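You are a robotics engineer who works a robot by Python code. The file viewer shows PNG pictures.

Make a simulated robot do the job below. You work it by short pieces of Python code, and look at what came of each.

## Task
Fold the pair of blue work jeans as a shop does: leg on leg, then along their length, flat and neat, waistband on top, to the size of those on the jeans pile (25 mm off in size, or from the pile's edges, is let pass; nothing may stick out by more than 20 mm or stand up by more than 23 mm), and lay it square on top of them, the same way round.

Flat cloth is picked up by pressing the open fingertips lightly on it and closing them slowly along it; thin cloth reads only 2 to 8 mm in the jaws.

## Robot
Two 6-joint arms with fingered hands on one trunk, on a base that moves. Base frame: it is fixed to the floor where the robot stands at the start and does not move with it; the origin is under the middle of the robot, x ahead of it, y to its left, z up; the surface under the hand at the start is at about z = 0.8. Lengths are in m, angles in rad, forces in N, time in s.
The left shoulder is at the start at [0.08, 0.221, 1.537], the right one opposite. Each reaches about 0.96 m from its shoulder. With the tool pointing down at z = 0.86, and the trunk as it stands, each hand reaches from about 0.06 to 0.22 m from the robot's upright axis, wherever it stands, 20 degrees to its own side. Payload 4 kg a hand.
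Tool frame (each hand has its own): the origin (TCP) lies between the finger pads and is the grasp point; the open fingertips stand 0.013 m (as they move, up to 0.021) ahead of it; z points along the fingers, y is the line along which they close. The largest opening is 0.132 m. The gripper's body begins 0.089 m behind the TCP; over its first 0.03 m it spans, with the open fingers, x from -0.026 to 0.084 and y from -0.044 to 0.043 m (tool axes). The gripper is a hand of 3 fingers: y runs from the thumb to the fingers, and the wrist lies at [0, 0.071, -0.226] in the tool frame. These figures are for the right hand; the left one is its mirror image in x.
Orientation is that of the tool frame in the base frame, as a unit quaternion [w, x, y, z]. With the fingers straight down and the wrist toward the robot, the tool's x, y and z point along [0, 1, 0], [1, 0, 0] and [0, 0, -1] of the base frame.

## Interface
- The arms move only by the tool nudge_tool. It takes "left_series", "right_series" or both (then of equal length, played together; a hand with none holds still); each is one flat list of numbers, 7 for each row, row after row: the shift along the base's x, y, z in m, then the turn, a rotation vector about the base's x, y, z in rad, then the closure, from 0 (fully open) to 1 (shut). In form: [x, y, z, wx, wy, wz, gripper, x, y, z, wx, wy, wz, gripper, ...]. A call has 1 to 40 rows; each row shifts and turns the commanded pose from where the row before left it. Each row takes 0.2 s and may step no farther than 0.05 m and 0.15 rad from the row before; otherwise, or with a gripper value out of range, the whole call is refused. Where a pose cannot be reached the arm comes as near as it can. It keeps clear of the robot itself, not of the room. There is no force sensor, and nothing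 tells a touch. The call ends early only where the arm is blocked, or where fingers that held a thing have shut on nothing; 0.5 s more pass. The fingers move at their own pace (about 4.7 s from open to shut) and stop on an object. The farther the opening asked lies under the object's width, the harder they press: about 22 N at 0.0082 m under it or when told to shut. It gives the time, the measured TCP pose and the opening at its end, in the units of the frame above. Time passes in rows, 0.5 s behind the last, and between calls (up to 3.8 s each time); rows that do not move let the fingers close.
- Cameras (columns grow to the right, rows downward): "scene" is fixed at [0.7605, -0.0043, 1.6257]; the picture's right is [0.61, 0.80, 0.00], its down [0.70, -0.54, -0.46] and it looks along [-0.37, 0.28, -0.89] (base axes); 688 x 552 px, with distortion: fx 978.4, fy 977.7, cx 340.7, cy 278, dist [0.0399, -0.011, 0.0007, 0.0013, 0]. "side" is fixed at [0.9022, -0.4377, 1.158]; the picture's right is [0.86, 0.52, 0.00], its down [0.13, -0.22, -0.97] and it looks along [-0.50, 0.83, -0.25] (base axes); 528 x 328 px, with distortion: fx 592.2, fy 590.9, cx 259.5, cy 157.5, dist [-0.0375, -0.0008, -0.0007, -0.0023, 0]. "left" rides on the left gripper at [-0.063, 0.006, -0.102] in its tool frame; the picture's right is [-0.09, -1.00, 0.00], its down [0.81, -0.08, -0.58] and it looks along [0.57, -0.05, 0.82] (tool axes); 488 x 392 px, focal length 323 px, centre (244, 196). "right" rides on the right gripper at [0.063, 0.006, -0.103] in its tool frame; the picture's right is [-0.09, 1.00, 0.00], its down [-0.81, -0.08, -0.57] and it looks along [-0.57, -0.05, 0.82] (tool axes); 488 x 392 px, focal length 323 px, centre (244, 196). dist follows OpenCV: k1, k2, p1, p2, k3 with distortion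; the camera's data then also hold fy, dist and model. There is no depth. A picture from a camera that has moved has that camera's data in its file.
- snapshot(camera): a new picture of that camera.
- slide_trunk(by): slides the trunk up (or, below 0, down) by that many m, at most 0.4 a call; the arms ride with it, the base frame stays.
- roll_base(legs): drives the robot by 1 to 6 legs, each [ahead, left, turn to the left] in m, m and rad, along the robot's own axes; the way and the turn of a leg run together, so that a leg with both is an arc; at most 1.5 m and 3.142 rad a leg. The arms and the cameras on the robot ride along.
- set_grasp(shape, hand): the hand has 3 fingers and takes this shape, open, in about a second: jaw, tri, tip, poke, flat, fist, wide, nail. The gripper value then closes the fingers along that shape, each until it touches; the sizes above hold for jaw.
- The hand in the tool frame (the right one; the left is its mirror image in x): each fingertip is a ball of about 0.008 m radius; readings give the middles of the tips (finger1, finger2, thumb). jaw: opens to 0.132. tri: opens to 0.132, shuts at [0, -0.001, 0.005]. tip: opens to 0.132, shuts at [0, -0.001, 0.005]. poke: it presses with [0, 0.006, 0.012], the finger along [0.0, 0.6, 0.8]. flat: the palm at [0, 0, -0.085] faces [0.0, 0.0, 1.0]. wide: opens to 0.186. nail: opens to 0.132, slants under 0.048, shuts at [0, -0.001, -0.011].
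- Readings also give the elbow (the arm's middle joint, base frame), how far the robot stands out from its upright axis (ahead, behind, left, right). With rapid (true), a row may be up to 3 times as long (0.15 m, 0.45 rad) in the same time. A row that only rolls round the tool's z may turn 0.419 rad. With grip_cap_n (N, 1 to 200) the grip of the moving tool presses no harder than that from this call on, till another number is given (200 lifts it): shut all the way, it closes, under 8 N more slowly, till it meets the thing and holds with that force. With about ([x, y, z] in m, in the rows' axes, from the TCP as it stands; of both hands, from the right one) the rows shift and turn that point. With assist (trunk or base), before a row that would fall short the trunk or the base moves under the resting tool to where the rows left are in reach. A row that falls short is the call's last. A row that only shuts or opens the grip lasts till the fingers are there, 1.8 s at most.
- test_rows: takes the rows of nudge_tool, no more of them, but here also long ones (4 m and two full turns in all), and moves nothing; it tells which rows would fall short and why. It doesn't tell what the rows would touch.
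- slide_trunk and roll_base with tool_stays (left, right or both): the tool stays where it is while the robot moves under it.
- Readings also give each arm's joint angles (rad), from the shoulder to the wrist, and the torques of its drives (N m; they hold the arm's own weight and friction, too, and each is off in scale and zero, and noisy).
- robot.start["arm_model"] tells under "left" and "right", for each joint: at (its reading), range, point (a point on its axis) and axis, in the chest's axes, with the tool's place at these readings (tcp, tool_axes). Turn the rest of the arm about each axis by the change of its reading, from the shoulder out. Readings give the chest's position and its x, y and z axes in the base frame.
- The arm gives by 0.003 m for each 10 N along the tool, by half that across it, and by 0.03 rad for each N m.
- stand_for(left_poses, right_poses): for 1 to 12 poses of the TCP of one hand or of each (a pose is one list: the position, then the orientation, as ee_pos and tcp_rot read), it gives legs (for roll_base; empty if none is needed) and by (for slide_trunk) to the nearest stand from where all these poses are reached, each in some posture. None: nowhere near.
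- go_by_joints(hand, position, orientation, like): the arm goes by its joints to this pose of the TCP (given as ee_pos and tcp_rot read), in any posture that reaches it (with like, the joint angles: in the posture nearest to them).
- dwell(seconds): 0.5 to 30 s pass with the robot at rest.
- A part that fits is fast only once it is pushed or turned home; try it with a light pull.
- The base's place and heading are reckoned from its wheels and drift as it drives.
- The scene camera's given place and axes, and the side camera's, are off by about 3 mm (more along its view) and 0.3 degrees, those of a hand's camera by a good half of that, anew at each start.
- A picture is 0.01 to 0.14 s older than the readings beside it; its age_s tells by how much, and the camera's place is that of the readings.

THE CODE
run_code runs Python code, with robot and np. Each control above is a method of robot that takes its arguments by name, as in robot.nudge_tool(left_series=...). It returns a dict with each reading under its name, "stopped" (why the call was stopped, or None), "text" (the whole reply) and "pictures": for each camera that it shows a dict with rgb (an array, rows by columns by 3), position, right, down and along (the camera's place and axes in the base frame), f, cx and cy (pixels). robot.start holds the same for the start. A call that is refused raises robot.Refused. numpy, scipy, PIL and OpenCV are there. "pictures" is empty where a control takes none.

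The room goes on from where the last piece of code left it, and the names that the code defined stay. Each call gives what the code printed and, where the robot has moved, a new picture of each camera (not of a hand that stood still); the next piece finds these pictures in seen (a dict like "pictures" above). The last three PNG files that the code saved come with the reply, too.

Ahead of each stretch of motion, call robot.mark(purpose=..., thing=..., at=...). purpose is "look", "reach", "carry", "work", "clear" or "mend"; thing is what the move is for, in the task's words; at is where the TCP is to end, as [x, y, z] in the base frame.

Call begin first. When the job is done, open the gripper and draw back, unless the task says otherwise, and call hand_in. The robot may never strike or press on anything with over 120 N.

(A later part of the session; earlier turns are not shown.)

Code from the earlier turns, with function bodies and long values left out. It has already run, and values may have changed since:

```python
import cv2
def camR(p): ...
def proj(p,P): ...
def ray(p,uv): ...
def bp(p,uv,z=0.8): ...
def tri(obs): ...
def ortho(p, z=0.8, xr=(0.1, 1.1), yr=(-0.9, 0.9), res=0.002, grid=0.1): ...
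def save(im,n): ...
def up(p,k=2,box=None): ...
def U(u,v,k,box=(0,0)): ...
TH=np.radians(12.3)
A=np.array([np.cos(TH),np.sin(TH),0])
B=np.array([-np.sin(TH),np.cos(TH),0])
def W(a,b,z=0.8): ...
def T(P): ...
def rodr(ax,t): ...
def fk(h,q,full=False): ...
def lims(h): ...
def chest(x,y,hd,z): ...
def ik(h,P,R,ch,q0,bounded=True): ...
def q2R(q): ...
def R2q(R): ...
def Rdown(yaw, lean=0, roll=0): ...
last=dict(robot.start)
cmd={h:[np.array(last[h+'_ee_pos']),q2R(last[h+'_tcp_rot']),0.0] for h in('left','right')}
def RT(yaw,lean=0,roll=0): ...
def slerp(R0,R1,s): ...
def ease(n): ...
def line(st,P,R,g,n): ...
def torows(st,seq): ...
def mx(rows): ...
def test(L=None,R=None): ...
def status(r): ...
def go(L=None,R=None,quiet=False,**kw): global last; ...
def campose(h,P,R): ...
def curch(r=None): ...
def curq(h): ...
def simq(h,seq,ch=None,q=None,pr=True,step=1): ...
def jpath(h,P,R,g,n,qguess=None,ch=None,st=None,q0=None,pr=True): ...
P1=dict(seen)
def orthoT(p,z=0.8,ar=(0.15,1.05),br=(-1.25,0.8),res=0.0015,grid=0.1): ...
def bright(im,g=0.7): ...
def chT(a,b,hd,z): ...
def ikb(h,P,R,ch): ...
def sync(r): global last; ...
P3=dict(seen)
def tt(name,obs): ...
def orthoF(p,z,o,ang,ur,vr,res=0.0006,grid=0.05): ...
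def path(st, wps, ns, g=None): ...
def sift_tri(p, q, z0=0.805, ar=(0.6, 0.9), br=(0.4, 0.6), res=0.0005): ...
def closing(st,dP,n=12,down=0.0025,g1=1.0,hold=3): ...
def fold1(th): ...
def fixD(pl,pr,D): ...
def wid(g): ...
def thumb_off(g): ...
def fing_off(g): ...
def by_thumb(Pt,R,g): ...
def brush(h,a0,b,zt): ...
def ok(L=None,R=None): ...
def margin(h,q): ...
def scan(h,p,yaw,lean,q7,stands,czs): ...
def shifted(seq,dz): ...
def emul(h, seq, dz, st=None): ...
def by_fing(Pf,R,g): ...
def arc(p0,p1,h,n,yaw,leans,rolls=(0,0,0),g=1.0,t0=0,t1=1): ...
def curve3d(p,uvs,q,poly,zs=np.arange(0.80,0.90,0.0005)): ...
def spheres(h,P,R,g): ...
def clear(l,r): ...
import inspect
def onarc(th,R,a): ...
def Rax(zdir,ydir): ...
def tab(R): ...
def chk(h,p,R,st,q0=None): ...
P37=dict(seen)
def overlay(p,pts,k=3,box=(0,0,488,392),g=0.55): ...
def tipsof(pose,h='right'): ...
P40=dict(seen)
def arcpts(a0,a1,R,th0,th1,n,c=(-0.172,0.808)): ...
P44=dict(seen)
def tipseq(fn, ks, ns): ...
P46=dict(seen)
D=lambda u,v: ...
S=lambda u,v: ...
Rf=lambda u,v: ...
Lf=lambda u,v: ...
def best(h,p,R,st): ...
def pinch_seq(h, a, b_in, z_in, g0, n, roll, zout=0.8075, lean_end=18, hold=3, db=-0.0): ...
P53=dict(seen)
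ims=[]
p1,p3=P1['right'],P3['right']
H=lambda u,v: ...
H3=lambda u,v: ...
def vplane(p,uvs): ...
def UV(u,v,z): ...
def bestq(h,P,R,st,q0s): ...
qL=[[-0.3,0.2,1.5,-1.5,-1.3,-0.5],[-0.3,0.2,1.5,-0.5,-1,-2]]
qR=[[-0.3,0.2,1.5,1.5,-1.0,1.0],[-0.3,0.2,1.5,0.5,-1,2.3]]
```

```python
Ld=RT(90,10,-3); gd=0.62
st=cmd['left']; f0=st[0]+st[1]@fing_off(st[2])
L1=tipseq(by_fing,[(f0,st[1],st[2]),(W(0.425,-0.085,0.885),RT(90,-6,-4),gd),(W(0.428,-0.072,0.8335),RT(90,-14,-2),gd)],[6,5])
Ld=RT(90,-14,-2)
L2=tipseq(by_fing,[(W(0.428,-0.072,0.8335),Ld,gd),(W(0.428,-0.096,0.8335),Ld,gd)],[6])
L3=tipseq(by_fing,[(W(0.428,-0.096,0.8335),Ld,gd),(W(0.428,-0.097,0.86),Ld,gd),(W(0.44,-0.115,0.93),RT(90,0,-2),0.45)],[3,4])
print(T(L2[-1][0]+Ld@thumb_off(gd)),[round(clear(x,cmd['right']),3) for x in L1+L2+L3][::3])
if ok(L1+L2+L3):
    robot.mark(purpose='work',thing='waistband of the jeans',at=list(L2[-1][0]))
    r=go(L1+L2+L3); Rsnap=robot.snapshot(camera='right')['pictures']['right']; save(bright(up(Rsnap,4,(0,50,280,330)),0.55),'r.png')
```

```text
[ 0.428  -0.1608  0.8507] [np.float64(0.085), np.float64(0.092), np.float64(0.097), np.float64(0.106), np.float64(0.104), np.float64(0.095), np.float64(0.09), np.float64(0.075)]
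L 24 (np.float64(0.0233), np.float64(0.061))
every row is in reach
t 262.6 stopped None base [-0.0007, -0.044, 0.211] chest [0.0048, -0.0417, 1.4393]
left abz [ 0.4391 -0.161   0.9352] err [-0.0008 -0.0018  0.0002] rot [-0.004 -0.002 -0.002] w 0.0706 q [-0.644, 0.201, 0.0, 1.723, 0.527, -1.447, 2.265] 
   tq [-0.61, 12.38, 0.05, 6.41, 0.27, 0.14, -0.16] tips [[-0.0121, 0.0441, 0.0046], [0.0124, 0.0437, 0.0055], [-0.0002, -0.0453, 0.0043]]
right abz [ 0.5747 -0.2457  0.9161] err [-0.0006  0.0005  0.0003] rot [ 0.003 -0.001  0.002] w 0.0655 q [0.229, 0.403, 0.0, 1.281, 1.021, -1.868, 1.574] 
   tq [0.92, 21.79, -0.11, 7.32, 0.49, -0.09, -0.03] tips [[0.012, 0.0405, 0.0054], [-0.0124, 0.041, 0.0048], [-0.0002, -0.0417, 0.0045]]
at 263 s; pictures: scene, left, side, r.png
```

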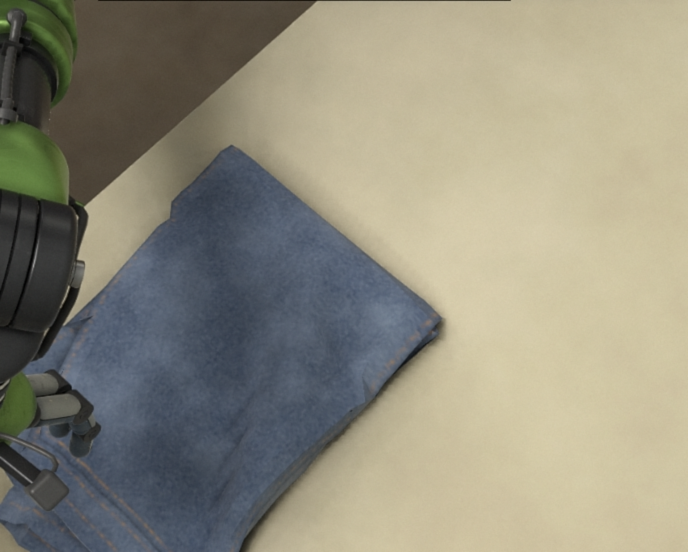

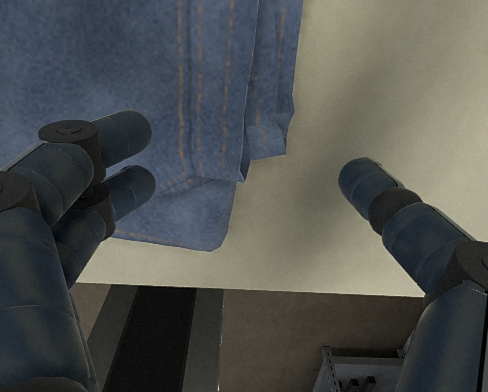

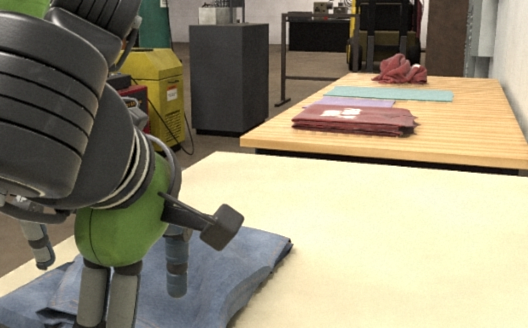

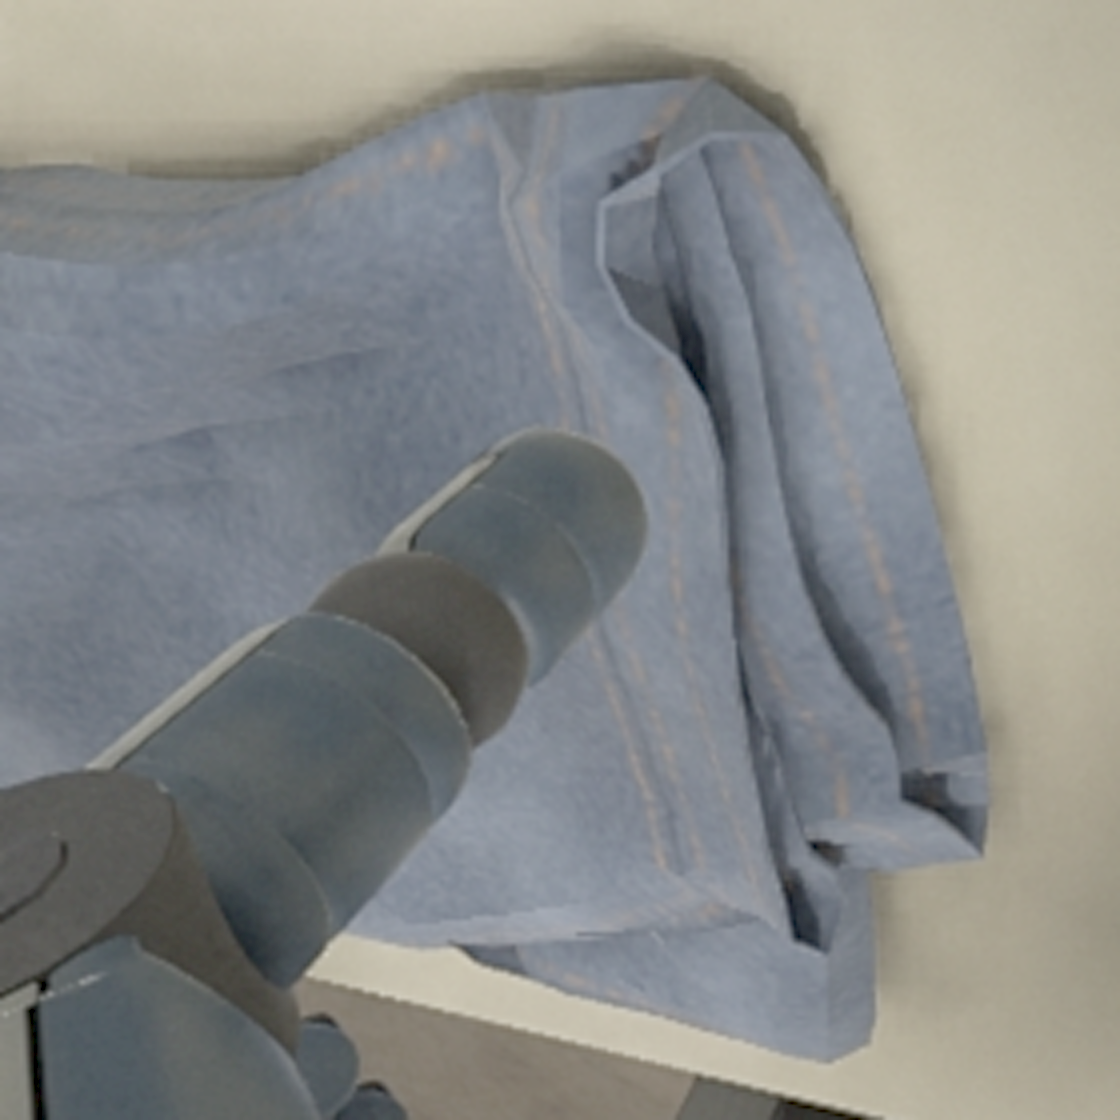

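```python
P54=dict(seen); P54['right']=Rsnap
save(bright(up(P54['left'],4,(90,0,320,270)),0.55),'l.png')
l,r_=P54['left'],P54['right']
Rf=lambda u,v:U(u,v,4,(0,50))
tt('inner half corner',[(l,(286,154)),(r_,Rf(982,855))]); tt('top half corner',[(l,(245,182)),(r_,Rf(826,951))]); tt('hem fold corner',[(l,(210,251)),(r_,Rf(832,1060))]); tt('hem fold corner2',[(l,(221,246)),(r_,Rf(872,1040))])
def sweep(p,q,a,b,z0=0.80,z1=0.87,half=0.014,res=0.0005):
    zs=np.arange(z0,z1,0.001); out=[]
    g=lambda im: cv2.GaussianBlur(im.astype(np.float32).mean(2),(0,0),1.2)-cv2.GaussianBlur(im.astype(np.float32).mean(2),(0,0),6)
    for z in zs:
        x=g(orthoT(p,z,(a-half,a+half),(b-half,b+half),res,0)); y=g(orthoT(q,z,(a-half,a+half),(b-half,b+half),res,0))
        out.append((x*y).sum()/np.sqrt((x*x).sum()*(y*y).sum()+1e-9))
    k=int(np.argmax(out)); return round(zs[k],3),round(float(out[k]),2)
for a in (0.41,0.44,0.47): print(a,[sweep(l,P53['left'],a,b) for b in (-0.185,-0.14,-0.12)],[sweep(l,r_,a,b) for b in (-0.185,-0.14,-0.12)])
save(bright(np.hstack([orthoT(r_,0.825,(0.27,0.62),(-0.23,0.0),0.0004,0.025),orthoT(l,0.825,(0.27,0.62),(-0.23,0.0),0.0004,0.025)]),0.55),'o.png')
```

```text
inner half corner [ 0.3927 -0.1977  0.8135] [[-0.4, -0.4], [0.3, 0.3]]
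top half corner [ 0.3826 -0.1665  0.8434] [[-0.6, -0.7], [0.4, 0.5]]
hem fold corner [ 0.2953 -0.1438  0.8231] [[0.3, 0.3], [-0.2, -0.3]]
hem fold corner2 [ 0.2936 -0.1529  0.8131] [[-0.1, -0.1], [0.1, 0.1]]
0.41 [(np.float64(0.808), 0.59), (np.float64(0.842), 0.27), (np.float64(0.84), 0.53)] [(np.float64(0.848), 0.3), (np.float64(0.837), 0.41), (np.float64(0.836), 0.68)]
0.44 [(np.float64(0.803), 0.76), (np.float64(0.844), 0.44), (np.float64(0.842), 0.71)] [(np.float64(0.802), 0.6), (np.float64(0.836), 0.56), (np.float64(0.835), 0.67)]
0.47 [(np.float64(0.803), 0.21), (np.float64(0.844), 0.13), (np.float64(0.868), 0.07)] [(np.float64(0.802), 0.65), (np.float64(0.836), 0.53), (np.float64(0.836), 0.37)]
at 263 s; pictures: l.png, o.png
```

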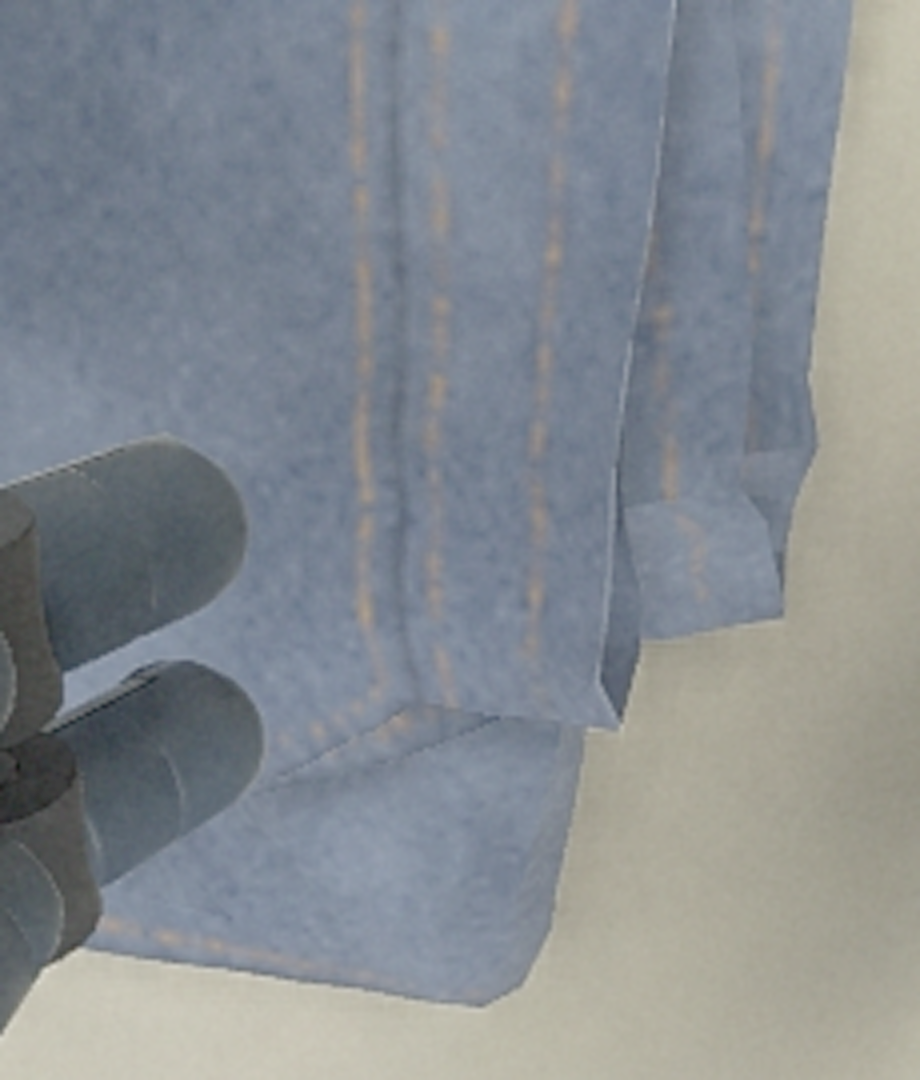

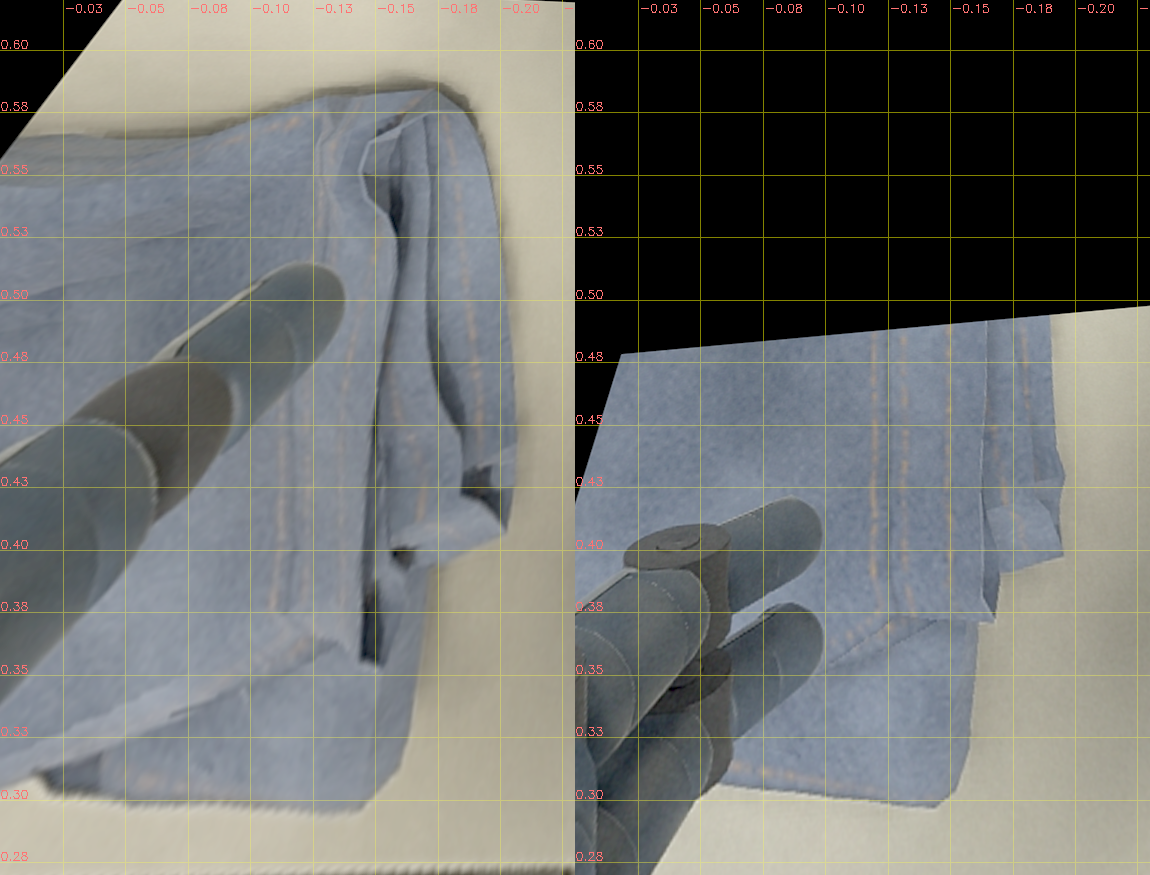

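```python
def leg_to(a,b,hdeg):
    x,y,hd=last['robot x, y, heading']; dv=W(a,b,0)-np.array([x,y,0]); c,s=np.cos(hd),np.sin(hd)
    d=np.array([c*dv[0]+s*dv[1],-s*dv[0]+c*dv[1]]); th=TH+np.radians(hdeg)-hd
    V=np.eye(2) if abs(th)<1e-4 else np.array([[np.sin(th),-(1-np.cos(th))],[1-np.cos(th),np.sin(th)]])/th
    v=np.linalg.solve(V,d); return [float(v[0]),float(v[1]),float(th)]
def where():
    x,y,hd=last['robot x, y, heading']; print('base',T(np.array([x,y,0]))[:2],'hd',round(np.degrees(hd-TH),1))
lg=leg_to(0.01,-0.52,35); print(lg)
robot.mark(purpose='reach',thing='folded jeans, waistband end',at=list(W(0.40,-0.14,0.83)))
r=robot.roll_base(legs=[lg]); sync(r); status(r); where()
```

```text
[-0.12547307458363638, -0.4686740757301568, 0.6145407361933178]
t 265.7 stopped None base [0.1266, -0.5075, 0.806] chest [0.1244, -0.5025, 1.4393]
left abz [ 0.4495 -0.3682  0.935 ] err [0. 0. 0.] rot [0. 0. 0.] w 0.0709 q [-0.644, 0.202, 0.0, 1.719, 0.527, -1.449, 2.265] 
   tq [-1.09, 12.37, -0.1, 6.39, 0.19, 0.31, -0.12] tips [[-0.0121, 0.0441, 0.0046], [0.0124, 0.0437, 0.0055], [-0.0002, -0.0453, 0.0043]]
right abz [ 0.6086 -0.3625  0.9158] err [0. 0. 0.] rot [0. 0. 0.] w 0.0655 q [0.227, 0.405, 0.0, 1.278, 1.021, -1.866, 1.573] 
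   tq [0.75, 23.41, -0.22, 6.8, 0.45, -0.22, -0.15] tips [[0.012, 0.0405, 0.0054], [-0.0124, 0.041, 0.0048], [-0.0002, -0.0417, 0.0045]]
base [ 0.0156 -0.5228] hd 33.9
at 266 s; pictures: scene, right, left, side
```

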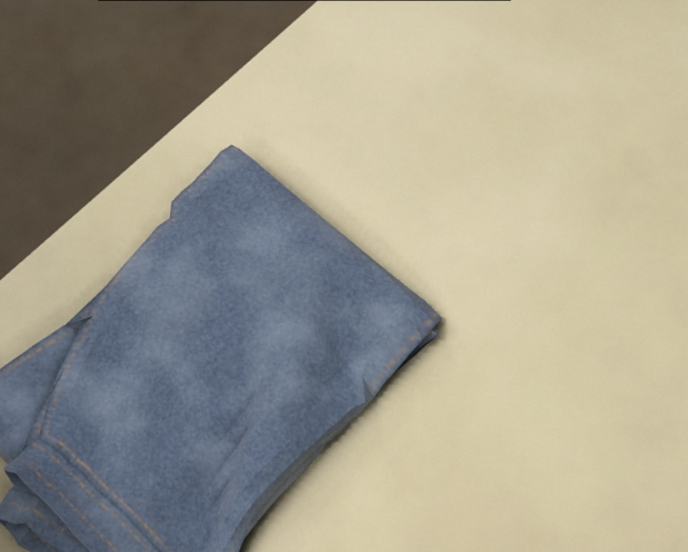

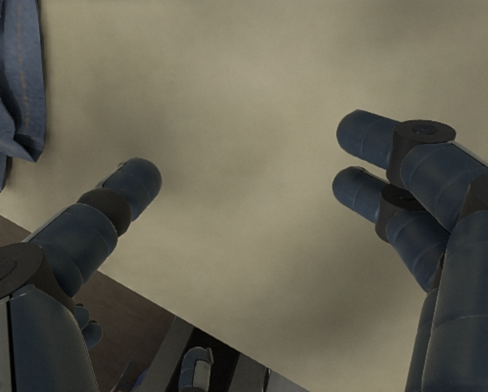

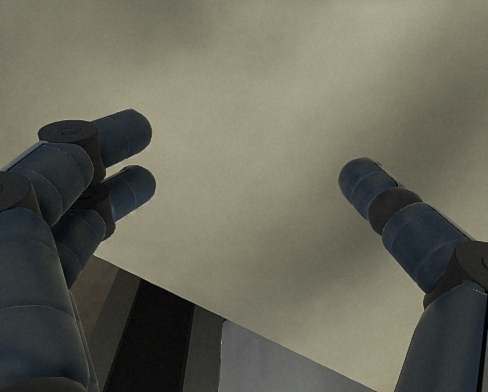

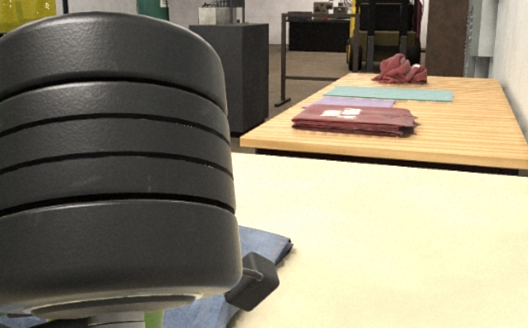

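```python
from scipy.interpolate import PchipInterpolator as PC
def kpath(keys,ns,fn=None):
    # keys: (a,b,z,yaw,lean,roll,g); fn: by_fing/by_thumb if the point is a tip
    ts=np.r_[0,np.cumsum(ns)]; f=PC(ts,np.array(keys,float)); out=[]
    for t in range(1,ts[-1]+1):
        k=f(t); R=RT(*k[3:6]); g=float(np.clip(k[6],0,1)); P=W(*k[:3])
        out.append(fn(P,R,g) if fn else (P,R,g))
    return out
L1=kpath([(0.4495,-0.368,0.935,123.9,0,-2,0.45),(0.43,-0.33,0.915,65,8,-10,0.45),(0.41,-0.29,0.90,5,16,0,0.45),(0.38,-0.25,0.89,-50,-2,14,0.45),(0.352,-0.205,0.875,-96,-38,0,0.42)],[8,8,8,9])
R1=kpath([(0.6086,-0.3625,0.916,303.9,-18,-3,0.5),(0.615,-0.31,0.90,290,-28,-3,0.47),(0.565,-0.235,0.875,276,-38,0,0.42)],[18,15])
simq('left',L1,step=4); simq('right',R1,step=16); print([round(clear(x,y),3) for x,y in zip(L1,R1)][::3])
if ok(L1,R1):
    robot.mark(purpose='reach',thing='folded jeans, waistband end',at=list(L1[-1][0]))
    r=go(L1,R1)
```

```text
0 [-0.63  0.21  1.71  0.56 -1.51  2.13] 0.0000
4 [-0.59  0.21  1.69  0.63 -1.74  1.62] 0.0000
8 [-0.55  0.23  1.64  0.58 -2.01  1.11] 0.0007
12 [-0.58  0.15  1.67  0.3  -2.01  0.56] 0.0400
16 [-0.59  0.09  1.7  -0.05 -2.01 -0.05] 0.0497
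20 [-0.64  0.1   1.69 -0.47 -2.01 -0.62] 0.0427
24 [-0.72  0.12  1.65 -0.81 -2.01 -1.06] 0.0084
28 [-0.78  0.08  1.61 -1.07 -1.85 -1.36] 0.0000
32 [-0.86  0.04  1.48 -1.35 -1.72 -1.49] 0.0000
0 [ 0.23  0.42  1.26  1.03 -1.85  1.58] 0.0000
16 [ 0.21  0.4   1.17  1.18 -1.6   1.61] 0.0000
32 [ 0.05  0.2   1.28  1.38 -1.13  1.57] 0.0000
[np.float64(0.074), np.float64(0.082), np.float64(0.094), np.float64(0.094), np.float64(0.091), np.float64(0.102), np.float64(0.115), np.float64(0.134), np.float64(0.131), np.float64(0.128), np.float64(0.11)]
L 33 (np.float64(0.0065), np.float64(0.134))
R 33 (np.float64(0.008), np.float64(0.024))
left hand would fall short: row 10, 11, 12, 13, 14, 15, 16, 17, 18, 19, 20, 21, 22, 23, 24, 25, 26, 27, 28, 29, 30, 31, 32, 33 (row 10: joint 5 at its end (1 is at the shoulder); short by 0.005 m and 0.105 rad; another posture of the arm reaches the last pose; with assist the robot looks for a place from which the rows are in reach)
left hand would fall short: row 10, 11, 12, 13, 14, 15, 16, 17, 18, 19, 20, 21, 22, 23, 24, 25, 26, 27, 28, 29, 30, 31, 32, 33 (row 10: joint 5 at its end (1 is at the shoulder); short by 0.005 m and 0.105 rad; another posture of the arm reaches the last pose; with assist the robot looks for a place from which the rows are in reach)
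left fingertips at the last pose, as now bent (base frame): [[0.38, -0.159, 0.844], [0.403, -0.156, 0.844], [0.384, -0.088, 0.899]]
right fingertips at the last pose, as now bent (base frame): [[0.624, -0.135, 0.846], [0.601, -0.142, 0.846], [0.592, -0.077, 0.898]]
at 266 s; pictures: scene, side
```

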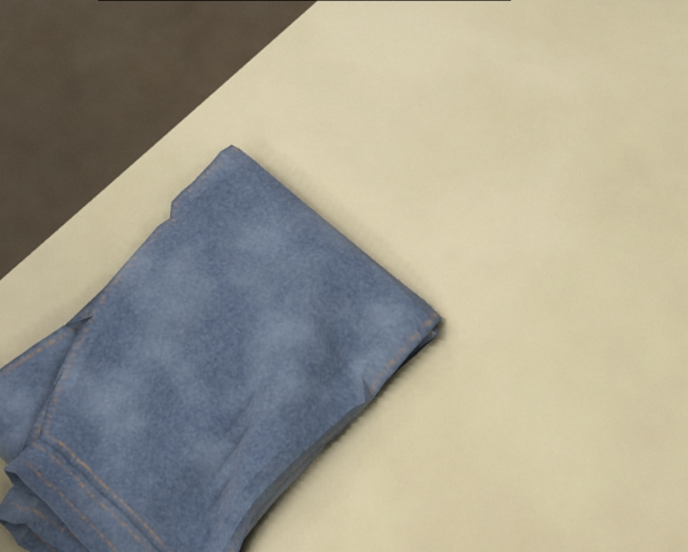

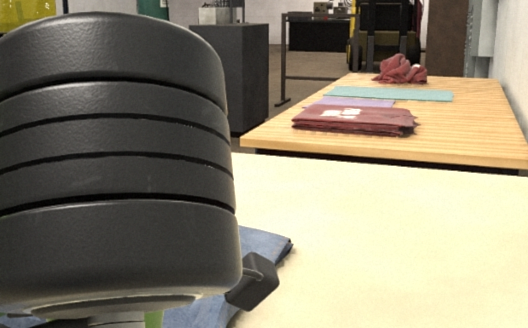

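```python
L1=kpath([(0.4495,-0.368,0.935,123.9,0,-2,0.45),(0.44,-0.335,0.91,65,22,-16,0.45),(0.43,-0.295,0.885,5,36,0,0.45),(0.39,-0.255,0.88,-50,10,22,0.45),(0.352,-0.205,0.875,-96,-38,0,0.42)],[8,8,9,11])
R1=kpath([(0.6086,-0.3625,0.916,303.9,-18,-3,0.5),(0.615,-0.31,0.90,290,-28,-3,0.47),(0.565,-0.235,0.875,276,-38,0,0.42)],[20,16])
simq('left',L1,step=4); print([round(clear(x,y),3) for x,y in zip(L1,R1)][::3]); print(min(min(p[2]-r for p,r in spheres('left',*x)) for x in L1))
if ok(L1,R1):
    robot.mark(purpose='reach',thing='folded jeans, waistband end',at=list(L1[-1][0]))
    r=go(L1,R1)
```

```text
0 [-0.65  0.21  1.71  0.5  -1.5   2.14] 0.0000
4 [-0.68  0.17  1.73  0.44 -1.66  1.59] 0.0000
8 [-0.65  0.12  1.75  0.37 -1.81  1.02] 0.0000
12 [-0.64  0.09  1.74  0.16 -1.89  0.47] 0.0000
16 [-0.6   0.06  1.75 -0.04 -1.89 -0.  ] 0.0000
20 [-0.64  0.07  1.74 -0.32 -1.96 -0.39] 0.0000
24 [-0.7   0.04  1.74 -0.64 -1.91 -0.78] 0.0000
28 [-0.73  0.01  1.73 -0.87 -1.8  -1.14] 0.0000
32 [-0.8   0.01  1.65 -1.12 -1.72 -1.39] 0.0000
35 [-0.86  0.04  1.48 -1.35 -1.72 -1.49] 0.0000
[np.float64(0.075), np.float64(0.079), np.float64(0.097), np.float64(0.094), np.float64(0.095), np.float64(0.103), np.float64(0.113), np.float64(0.133), np.float64(0.148), np.float64(0.155), np.float64(0.15), np.float64(0.116)]
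0.8233908522730705
L 36 (np.float64(0.0069), np.float64(0.154))
R 36 (np.float64(0.0075), np.float64(0.023))
every row is in reach
Traceback (most recent call last):
  File "code164", line 7, in <module>
    r=go(L1,R1)
  File "code6", line 31, in go
    r=robot.nudge_tool(**kw); last=r
Refused: row 1 steps farther than a row can; nothing moved
at 266 s; pictures: scene, side
```

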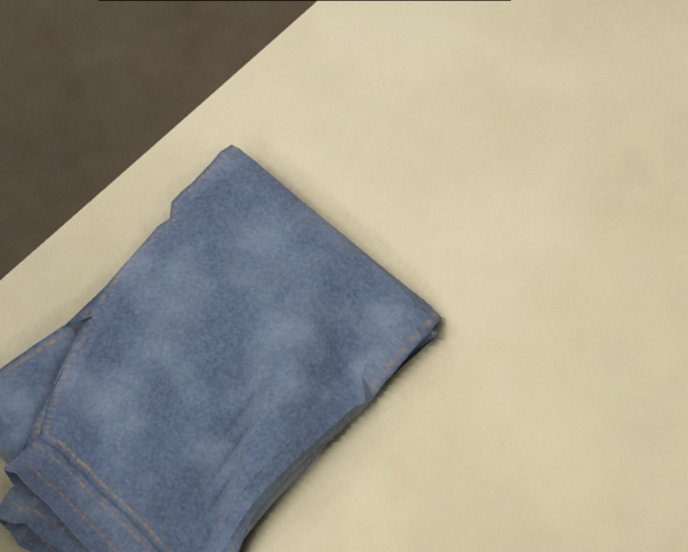

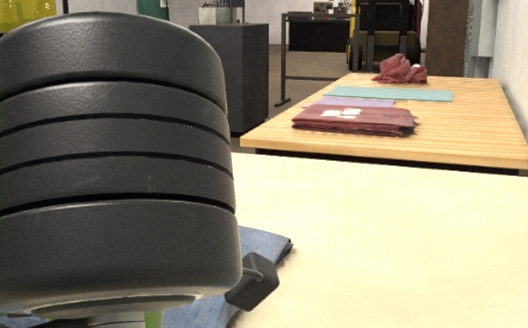

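```python
L1=kpath([(0.4495,-0.368,0.935,123.9,0,-2,0.45),(0.44,-0.335,0.91,65,22,-16,0.45),(0.43,-0.295,0.885,5,36,0,0.45),(0.39,-0.255,0.88,-50,10,22,0.45),(0.352,-0.205,0.875,-96,-38,0,0.42)],[10,8,9,11])
R1=kpath([(0.6086,-0.3625,0.916,303.9,-18,-3,0.5),(0.615,-0.31,0.90,290,-28,-3,0.47),(0.565,-0.235,0.875,276,-38,0,0.42)],[22,16])
if ok(L1,R1):
    robot.mark(purpose='reach',thing='folded jeans, waistband end',at=list(L1[-1][0]))
    r=go(L1,R1)
```

```text
L 38 (np.float64(0.0069), np.float64(0.13))
R 38 (np.float64(0.0075), np.float64(0.024))
every row is in reach
t 273.9 stopped None base [0.1266, -0.5076, 0.806] chest [0.1247, -0.5042, 1.4393]
left abz [ 0.3524 -0.2065  0.8758] err [ 0.0004 -0.0015  0.0008] rot [-0.     0.002  0.001] w 0.0738 q [-0.873, 0.037, 0.0, 1.484, -1.351, -1.735, -1.485] 
   tq [-0.95, 8.08, -0.09, 6.04, -1.11, -0.22, -0.13] tips [[-0.0115, 0.0461, 0.0054], [0.0125, 0.0455, 0.0051], [0.0001, -0.0455, 0.0036]]
right abz [ 0.5657 -0.2363  0.8747] err [ 0.0007 -0.0013 -0.0003] rot [-0.002 -0.007  0.001] w 0.076 q [0.052, 0.19, 0.0, 1.295, 1.377, -1.127, 1.567] 
   tq [0.79, 18.41, -1.33, 7.24, 0.6, -0.09, -0.07] tips [[0.0119, 0.0454, 0.0053], [-0.0121, 0.0468, 0.0046], [0.0003, -0.047, 0.0039]]
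at 274 s; pictures: scene, right, left, side
```

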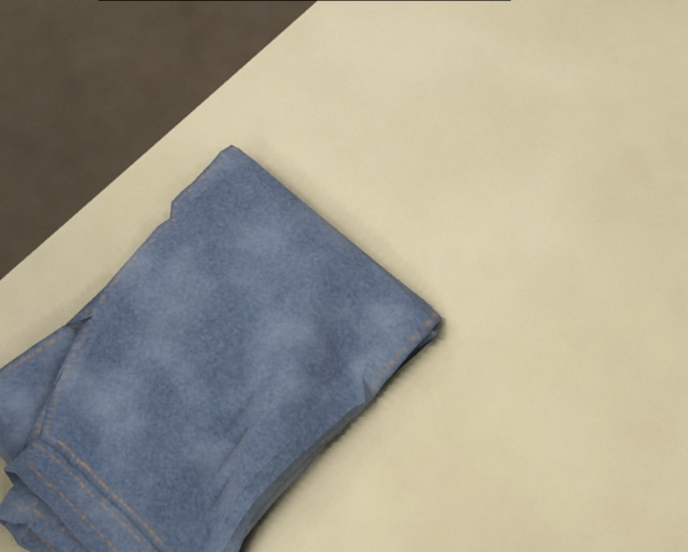

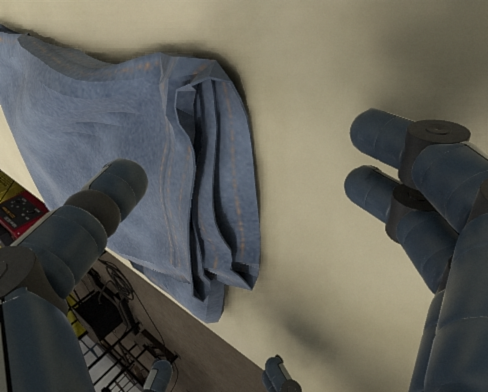

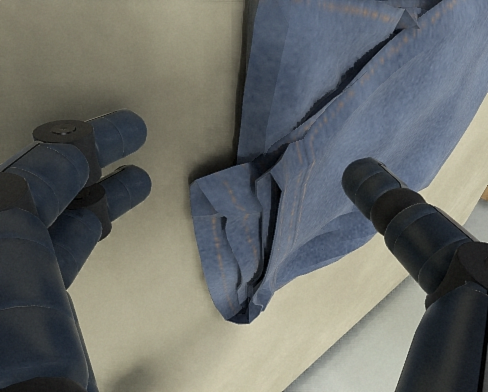

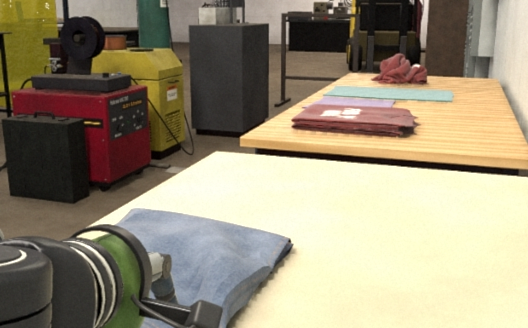

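```python
P55=dict(seen)
save(bright(np.hstack([up(P55['left'],4,(160,60,340,340)),up(P55['right'],4,(110,45,290,325))]),0.5),'h.png')
save(bright(up(P55['side'],6,(100,190,320,328)),0.8),'d.png')
```

```text
at 274 s; pictures: h.png, d.png
```

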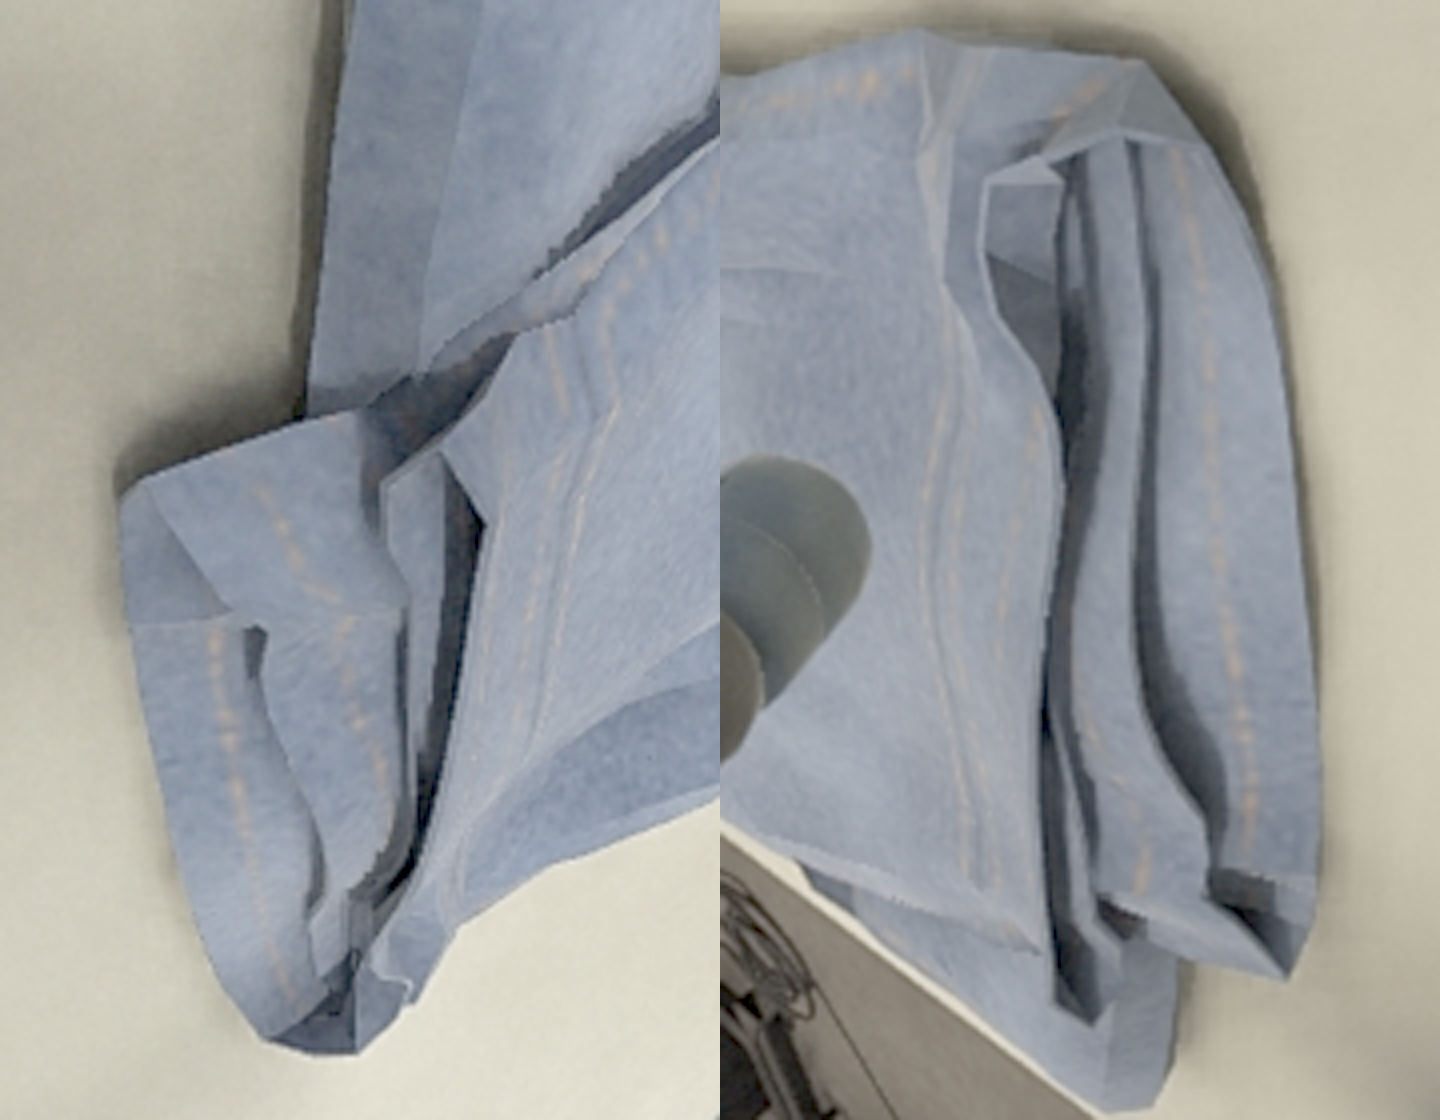

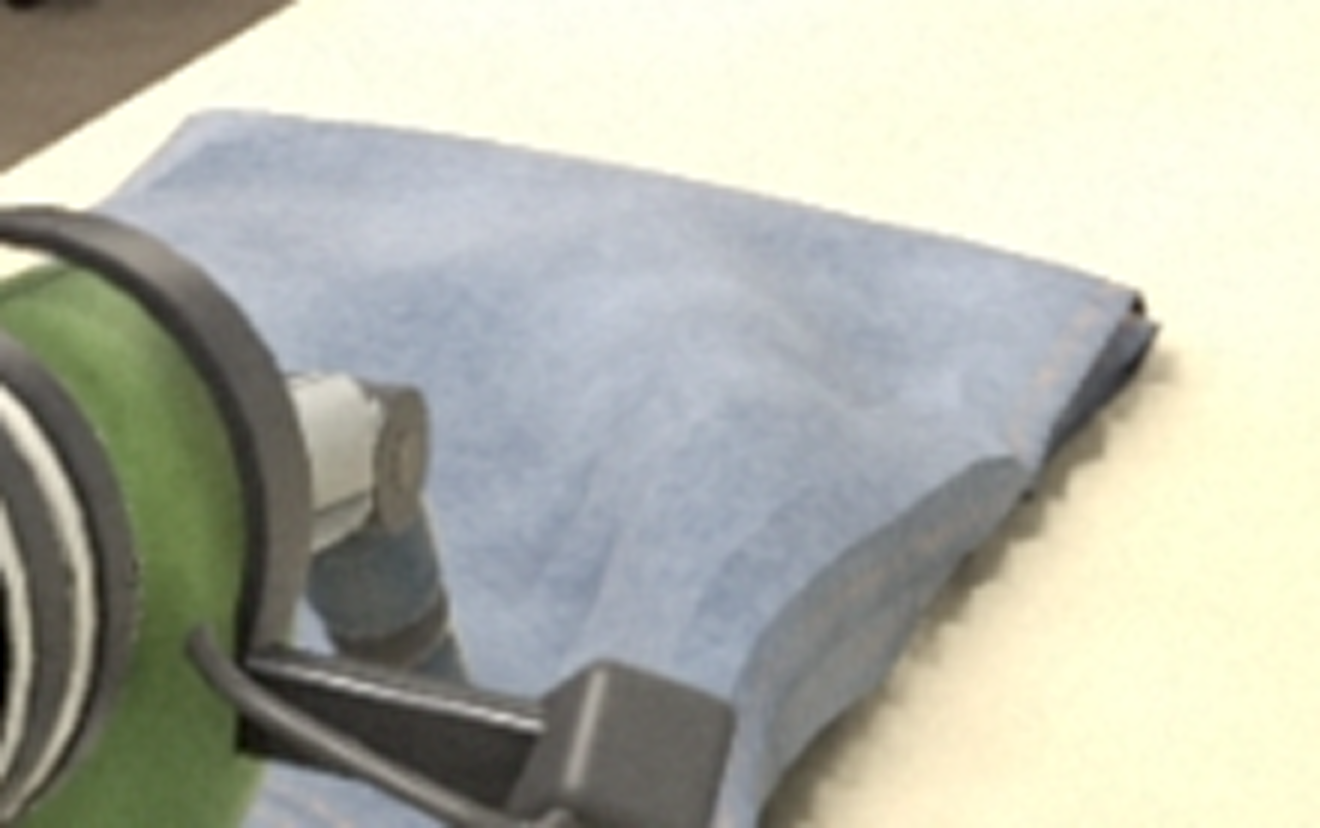

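```python
l,r_=P55['left'],P55['right']
Lf=lambda u,v:U(u,v,4,(160,60)); Rf=lambda u,v:U(u-720,v,4,(110,45))
tt('inner corner',[(l,Lf(143,478)),(r_,Rf(1287,980))]); tt('inner corner b',[(l,Lf(120,500)),(r_,Rf(1313,925))]); tt('kink',[(l,Lf(130,625)),(r_,Rf(1315,878))])
tt('top corner',[(l,Lf(441,452)),(r_,Rf(1056,1002))]); tt('top corner2',[(l,Lf(383,482)),(r_,Rf(1093,1024))]); tt('3rd kink',[(l,Lf(232,612)),(r_,Rf(1207,898))])
tt('centre low',[(l,Lf(270,1042)),(r_,Rf(1200,145))]); tt('centre mid',[(l,Lf(357,1052)),(r_,Rf(1125,135))]); tt('puff',[(l,Lf(410,1000)),(r_,Rf(985,178))]);tt('puff2',[(l,Lf(372,960)),(r_,Rf(1000,320))])
zs=np.arange(0.795,0.87,0.0005)
print('innermost edge');print(curve3d(l,[Lf(*x) for x in [(145,720),(170,830),(200,940),(235,1000)]],r_,[Rf(*x) for x in [(1315,878),(1320,750),(1300,500),(1262,270),(1200,145)]],zs))
print('top edge');print(curve3d(l,[Lf(*x) for x in [(485,525),(465,660),(440,790),(420,880)]],r_,[Rf(*x) for x in [(1056,1002),(1038,900),(1037,730),(1060,480),(1050,400),(1000,320)]],zs))
print('hem apex',[T(bp(l,[Lf(*x)],0.812)[0]) for x in [(352,20),(330,200),(308,400)]])
```

```text
inner corner [ 0.3929 -0.1952  0.8139] [[-2.7, 0.1], [-1.8, -0.2]]
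inner corner b [ 0.4026 -0.195   0.8046] [[-3.0, 0.1], [-2.1, -0.3]]
kink [ 0.4244 -0.1978  0.8086] [[-2.8, 0.2], [-2.2, -0.3]]
top corner [ 0.3873 -0.1588  0.844 ] [[4.2, 0.7], [2.8, -0.2]]
top corner2 [ 0.3881 -0.1695  0.8436] [[4.0, 0.6], [2.6, -0.1]]
3rd kink [ 0.4198 -0.1833  0.822 ] [[1.4, 0.1], [1.1, 0.1]]
centre low [ 0.5708 -0.175   0.8105] [[-1.7, -0.1], [-2.9, -0.1]]
centre mid [ 0.5725 -0.163   0.8209] [[-7.1, -0.7], [-12.2, 0.1]]
puff [ 0.5634 -0.1441  0.8254] [[-2.1, -0.4], [-3.5, 0.1]]
puff2 [ 0.5422 -0.1507  0.8255] [[3.0, 0.7], [4.4, -0.1]]
innermost edge
[[ 0.4638 -0.1883  0.795   0.7659  0.0025]
 [ 0.4973 -0.1861  0.796   0.3328  0.0035]
 [ 0.5328 -0.184   0.8005  0.3383  0.0035]
 [ 0.5591 -0.1778  0.8035  0.4111  0.0015]]
top edge
[[ 0.4084 -0.147   0.8395  1.2216  0.0115]
 [ 0.4256 -0.1573  0.848   2.0763  0.01  ]
 [ 0.4418 -0.1685  0.856   1.7405  0.008 ]
 [ 0.4534 -0.1763  0.861   0.9431  0.0075]]
hem apex [array([ 0.3358, -0.1539,  0.812 ]), array([ 0.3605, -0.1574,  0.812 ]), array([ 0.3932, -0.1616,  0.812 ])]
at 274 s; pictures: none, as the robot has not moved
```

```python
f0=T(cmd['left'][0]+cmd['left'][1]@fing_off(0.42)); print(f0)
L1=kpath([(*f0,-96,-38,0,0.42),(0.356,-0.188,0.8095,-94,-42,0,0.45),(0.388,-0.181,0.8088,-94,-42,0,0.48),(0.403,-0.178,0.819,-94,-44,0,0.5),(0.411,-0.172,0.833,-94,-48,0,0.52),(0.413,-0.150,0.837,-94,-52,0,0.6),(0.413,-0.149,0.837,-94,-54,0,0.92)],[6,5,3,3,5,8],by_fing)
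L1+=[(L1[-1][0],L1[-1][1],1.0)]*3
simq('left',L1,step=8); print([round(clear(x,cmd['right']),3) for x in L1][::4]); print([round(min(p[2]-r for p,r in spheres('left',*x)[:7]),3) for x in L1][::3])
if ok(L1):
    robot.mark(purpose='mend',thing='waistband of the jeans',at=list(L1[-1][0]))
    r=go(L1,grip_cap_n=9); Rsnap=robot.snapshot(camera='right')['pictures']['right']; save(bright(up(Rsnap,3,(60,20,360,392)),0.55),'r.png')
```

```text
[ 0.3485 -0.2382  0.8426]
0 [-0.84  0.04  1.45 -1.36 -1.7  -1.46] 0.0000
8 [-0.75  0.13  1.23 -1.41 -1.62 -1.35] 0.0000
16 [-0.75  0.24  1.09 -1.51 -1.64 -1.33] 0.0000
24 [-0.74  0.27  0.98 -1.6  -1.66 -1.25] 0.0000
32 [-0.76  0.3   0.88 -1.6  -1.69 -1.19] 0.0000
[np.float64(0.096), np.float64(0.103), np.float64(0.082), np.float64(0.058), np.float64(0.049), np.float64(0.047), np.float64(0.051), np.float64(0.058), np.float64(0.06)]
[np.float64(0.837), np.float64(0.815), np.float64(0.809), np.float64(0.809), np.float64(0.814), np.float64(0.825), np.float64(0.828), np.float64(0.827), np.float64(0.826), np.float64(0.826), np.float64(0.83)]
L 33 (np.float64(0.0136), np.float64(0.026))
every row is in reach
t 280.9 stopped None base [0.1266, -0.5076, 0.806] chest [0.125, -0.504, 1.4393]
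left abz [ 0.4136 -0.1462  0.8511] err [ 0.0003 -0.0009  0.0004] rot [ 0.    -0.001  0.003] w 0.0115 q [-0.766, 0.297, 0.0, 0.885, -1.595, -1.698, -1.185] 
   tq [-0.47, 12.05, -0.16, 5.57, -1.13, -0.6, -0.14] tips [[-0.0122, 0.0093, 0.0049], [0.0114, 0.0105, 0.0035], [-0.0001, -0.0099, 0.0022]]
right abz [ 0.5652 -0.2364  0.875 ] err [ 0.0002 -0.0014  0.    ] rot [-0.002 -0.007  0.001] w 0.076 q [0.052, 0.187, 0.0, 1.299, 1.377, -1.127, 1.569] 
   tq [0.38, 18.71, -0.61, 8.45, 0.54, 0.05, 0.02] tips [[0.0119, 0.0454, 0.0053], [-0.0121, 0.0468, 0.0046], [0.0003, -0.047, 0.0039]]
at 281 s; pictures: scene, left, side, r.png
```

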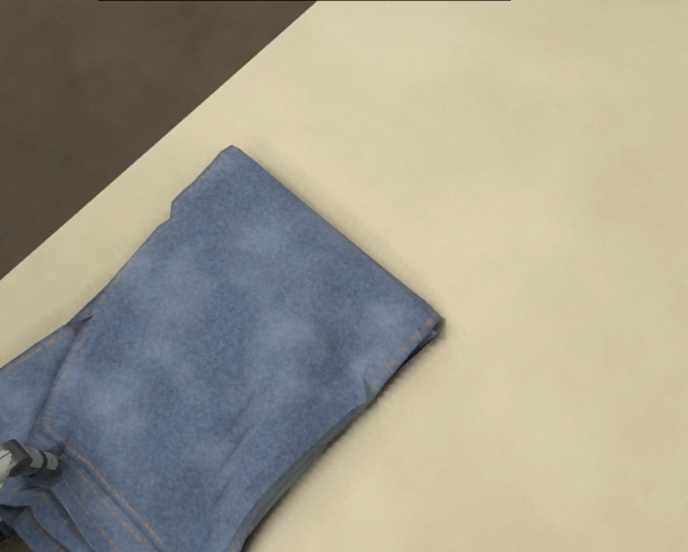

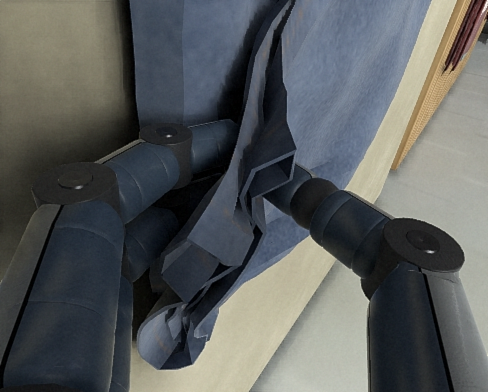

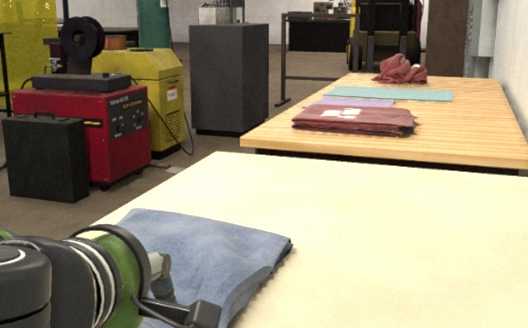

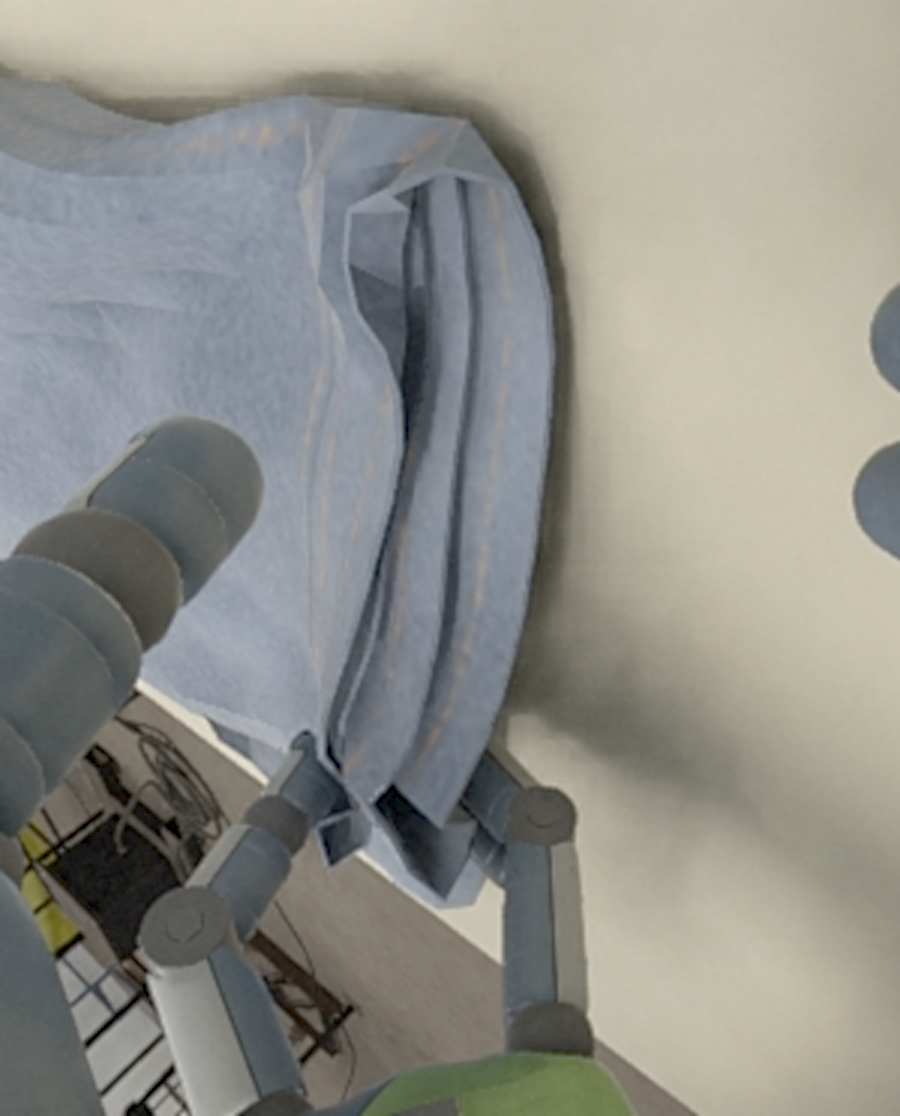

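```python
P56=dict(seen); P56['right']=Rsnap
st=cmd['left']; L1=line(st,W(0.415,-0.135,0.878),RT(-96,-52,0),1.0,8)
f0=T(cmd['right'][0]+cmd['right'][1]@fing_off(0.42))
R1=kpath([(*f0,276,-38,0,0.42),(0.538,-0.213,0.8105,278,-40,0,0.5)],[8],by_fing)
print([round(clear(x,y),3) for x,y in zip(L1,R1)][::2])
if ok(L1,R1):
    robot.mark(purpose='reach',thing='waistband of the jeans',at=list(R1[-1][0]))
    r=go(L1,R1)
```

```text
[np.float64(0.056), np.float64(0.043), np.float64(0.029), np.float64(0.02)]
L 8 (np.float64(0.0046), np.float64(0.008))
R 8 (np.float64(0.0085), np.float64(0.006))
every row is in reach
t 283.1 stopped None base [0.1266, -0.5076, 0.806] chest [0.1248, -0.5037, 1.4393]
left abz [ 0.4145 -0.1358  0.878 ] err [-0.0005 -0.0008  0.    ] rot [0.005 0.002 0.005] w 0.0112 q [-0.74, 0.218, 0.0, 1.107, -1.599, -1.628, -1.325] 
   tq [-0.86, 11.8, 0.12, 5.64, -1.32, -0.64, -0.12] tips [[-0.0122, 0.0093, 0.0049], [0.0114, 0.0105, 0.0035], [-0.0001, -0.0099, 0.0022]]
right abz [ 0.5343 -0.1858  0.8406] err [ 0.0002 -0.0007 -0.0001] rot [ 0.003 -0.002 -0.007] w 0.0652 q [-0.063, 0.241, 0.0, 1.1, 1.506, -1.028, 1.4] 
   tq [-0.33, 18.79, -0.58, 7.48, 0.45, -0.14, -0.13] tips [[0.0125, 0.0411, 0.0049], [-0.0122, 0.0412, 0.0048], [0.0001, -0.0416, 0.0044]]
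at 283 s; pictures: scene, right, left, side
```

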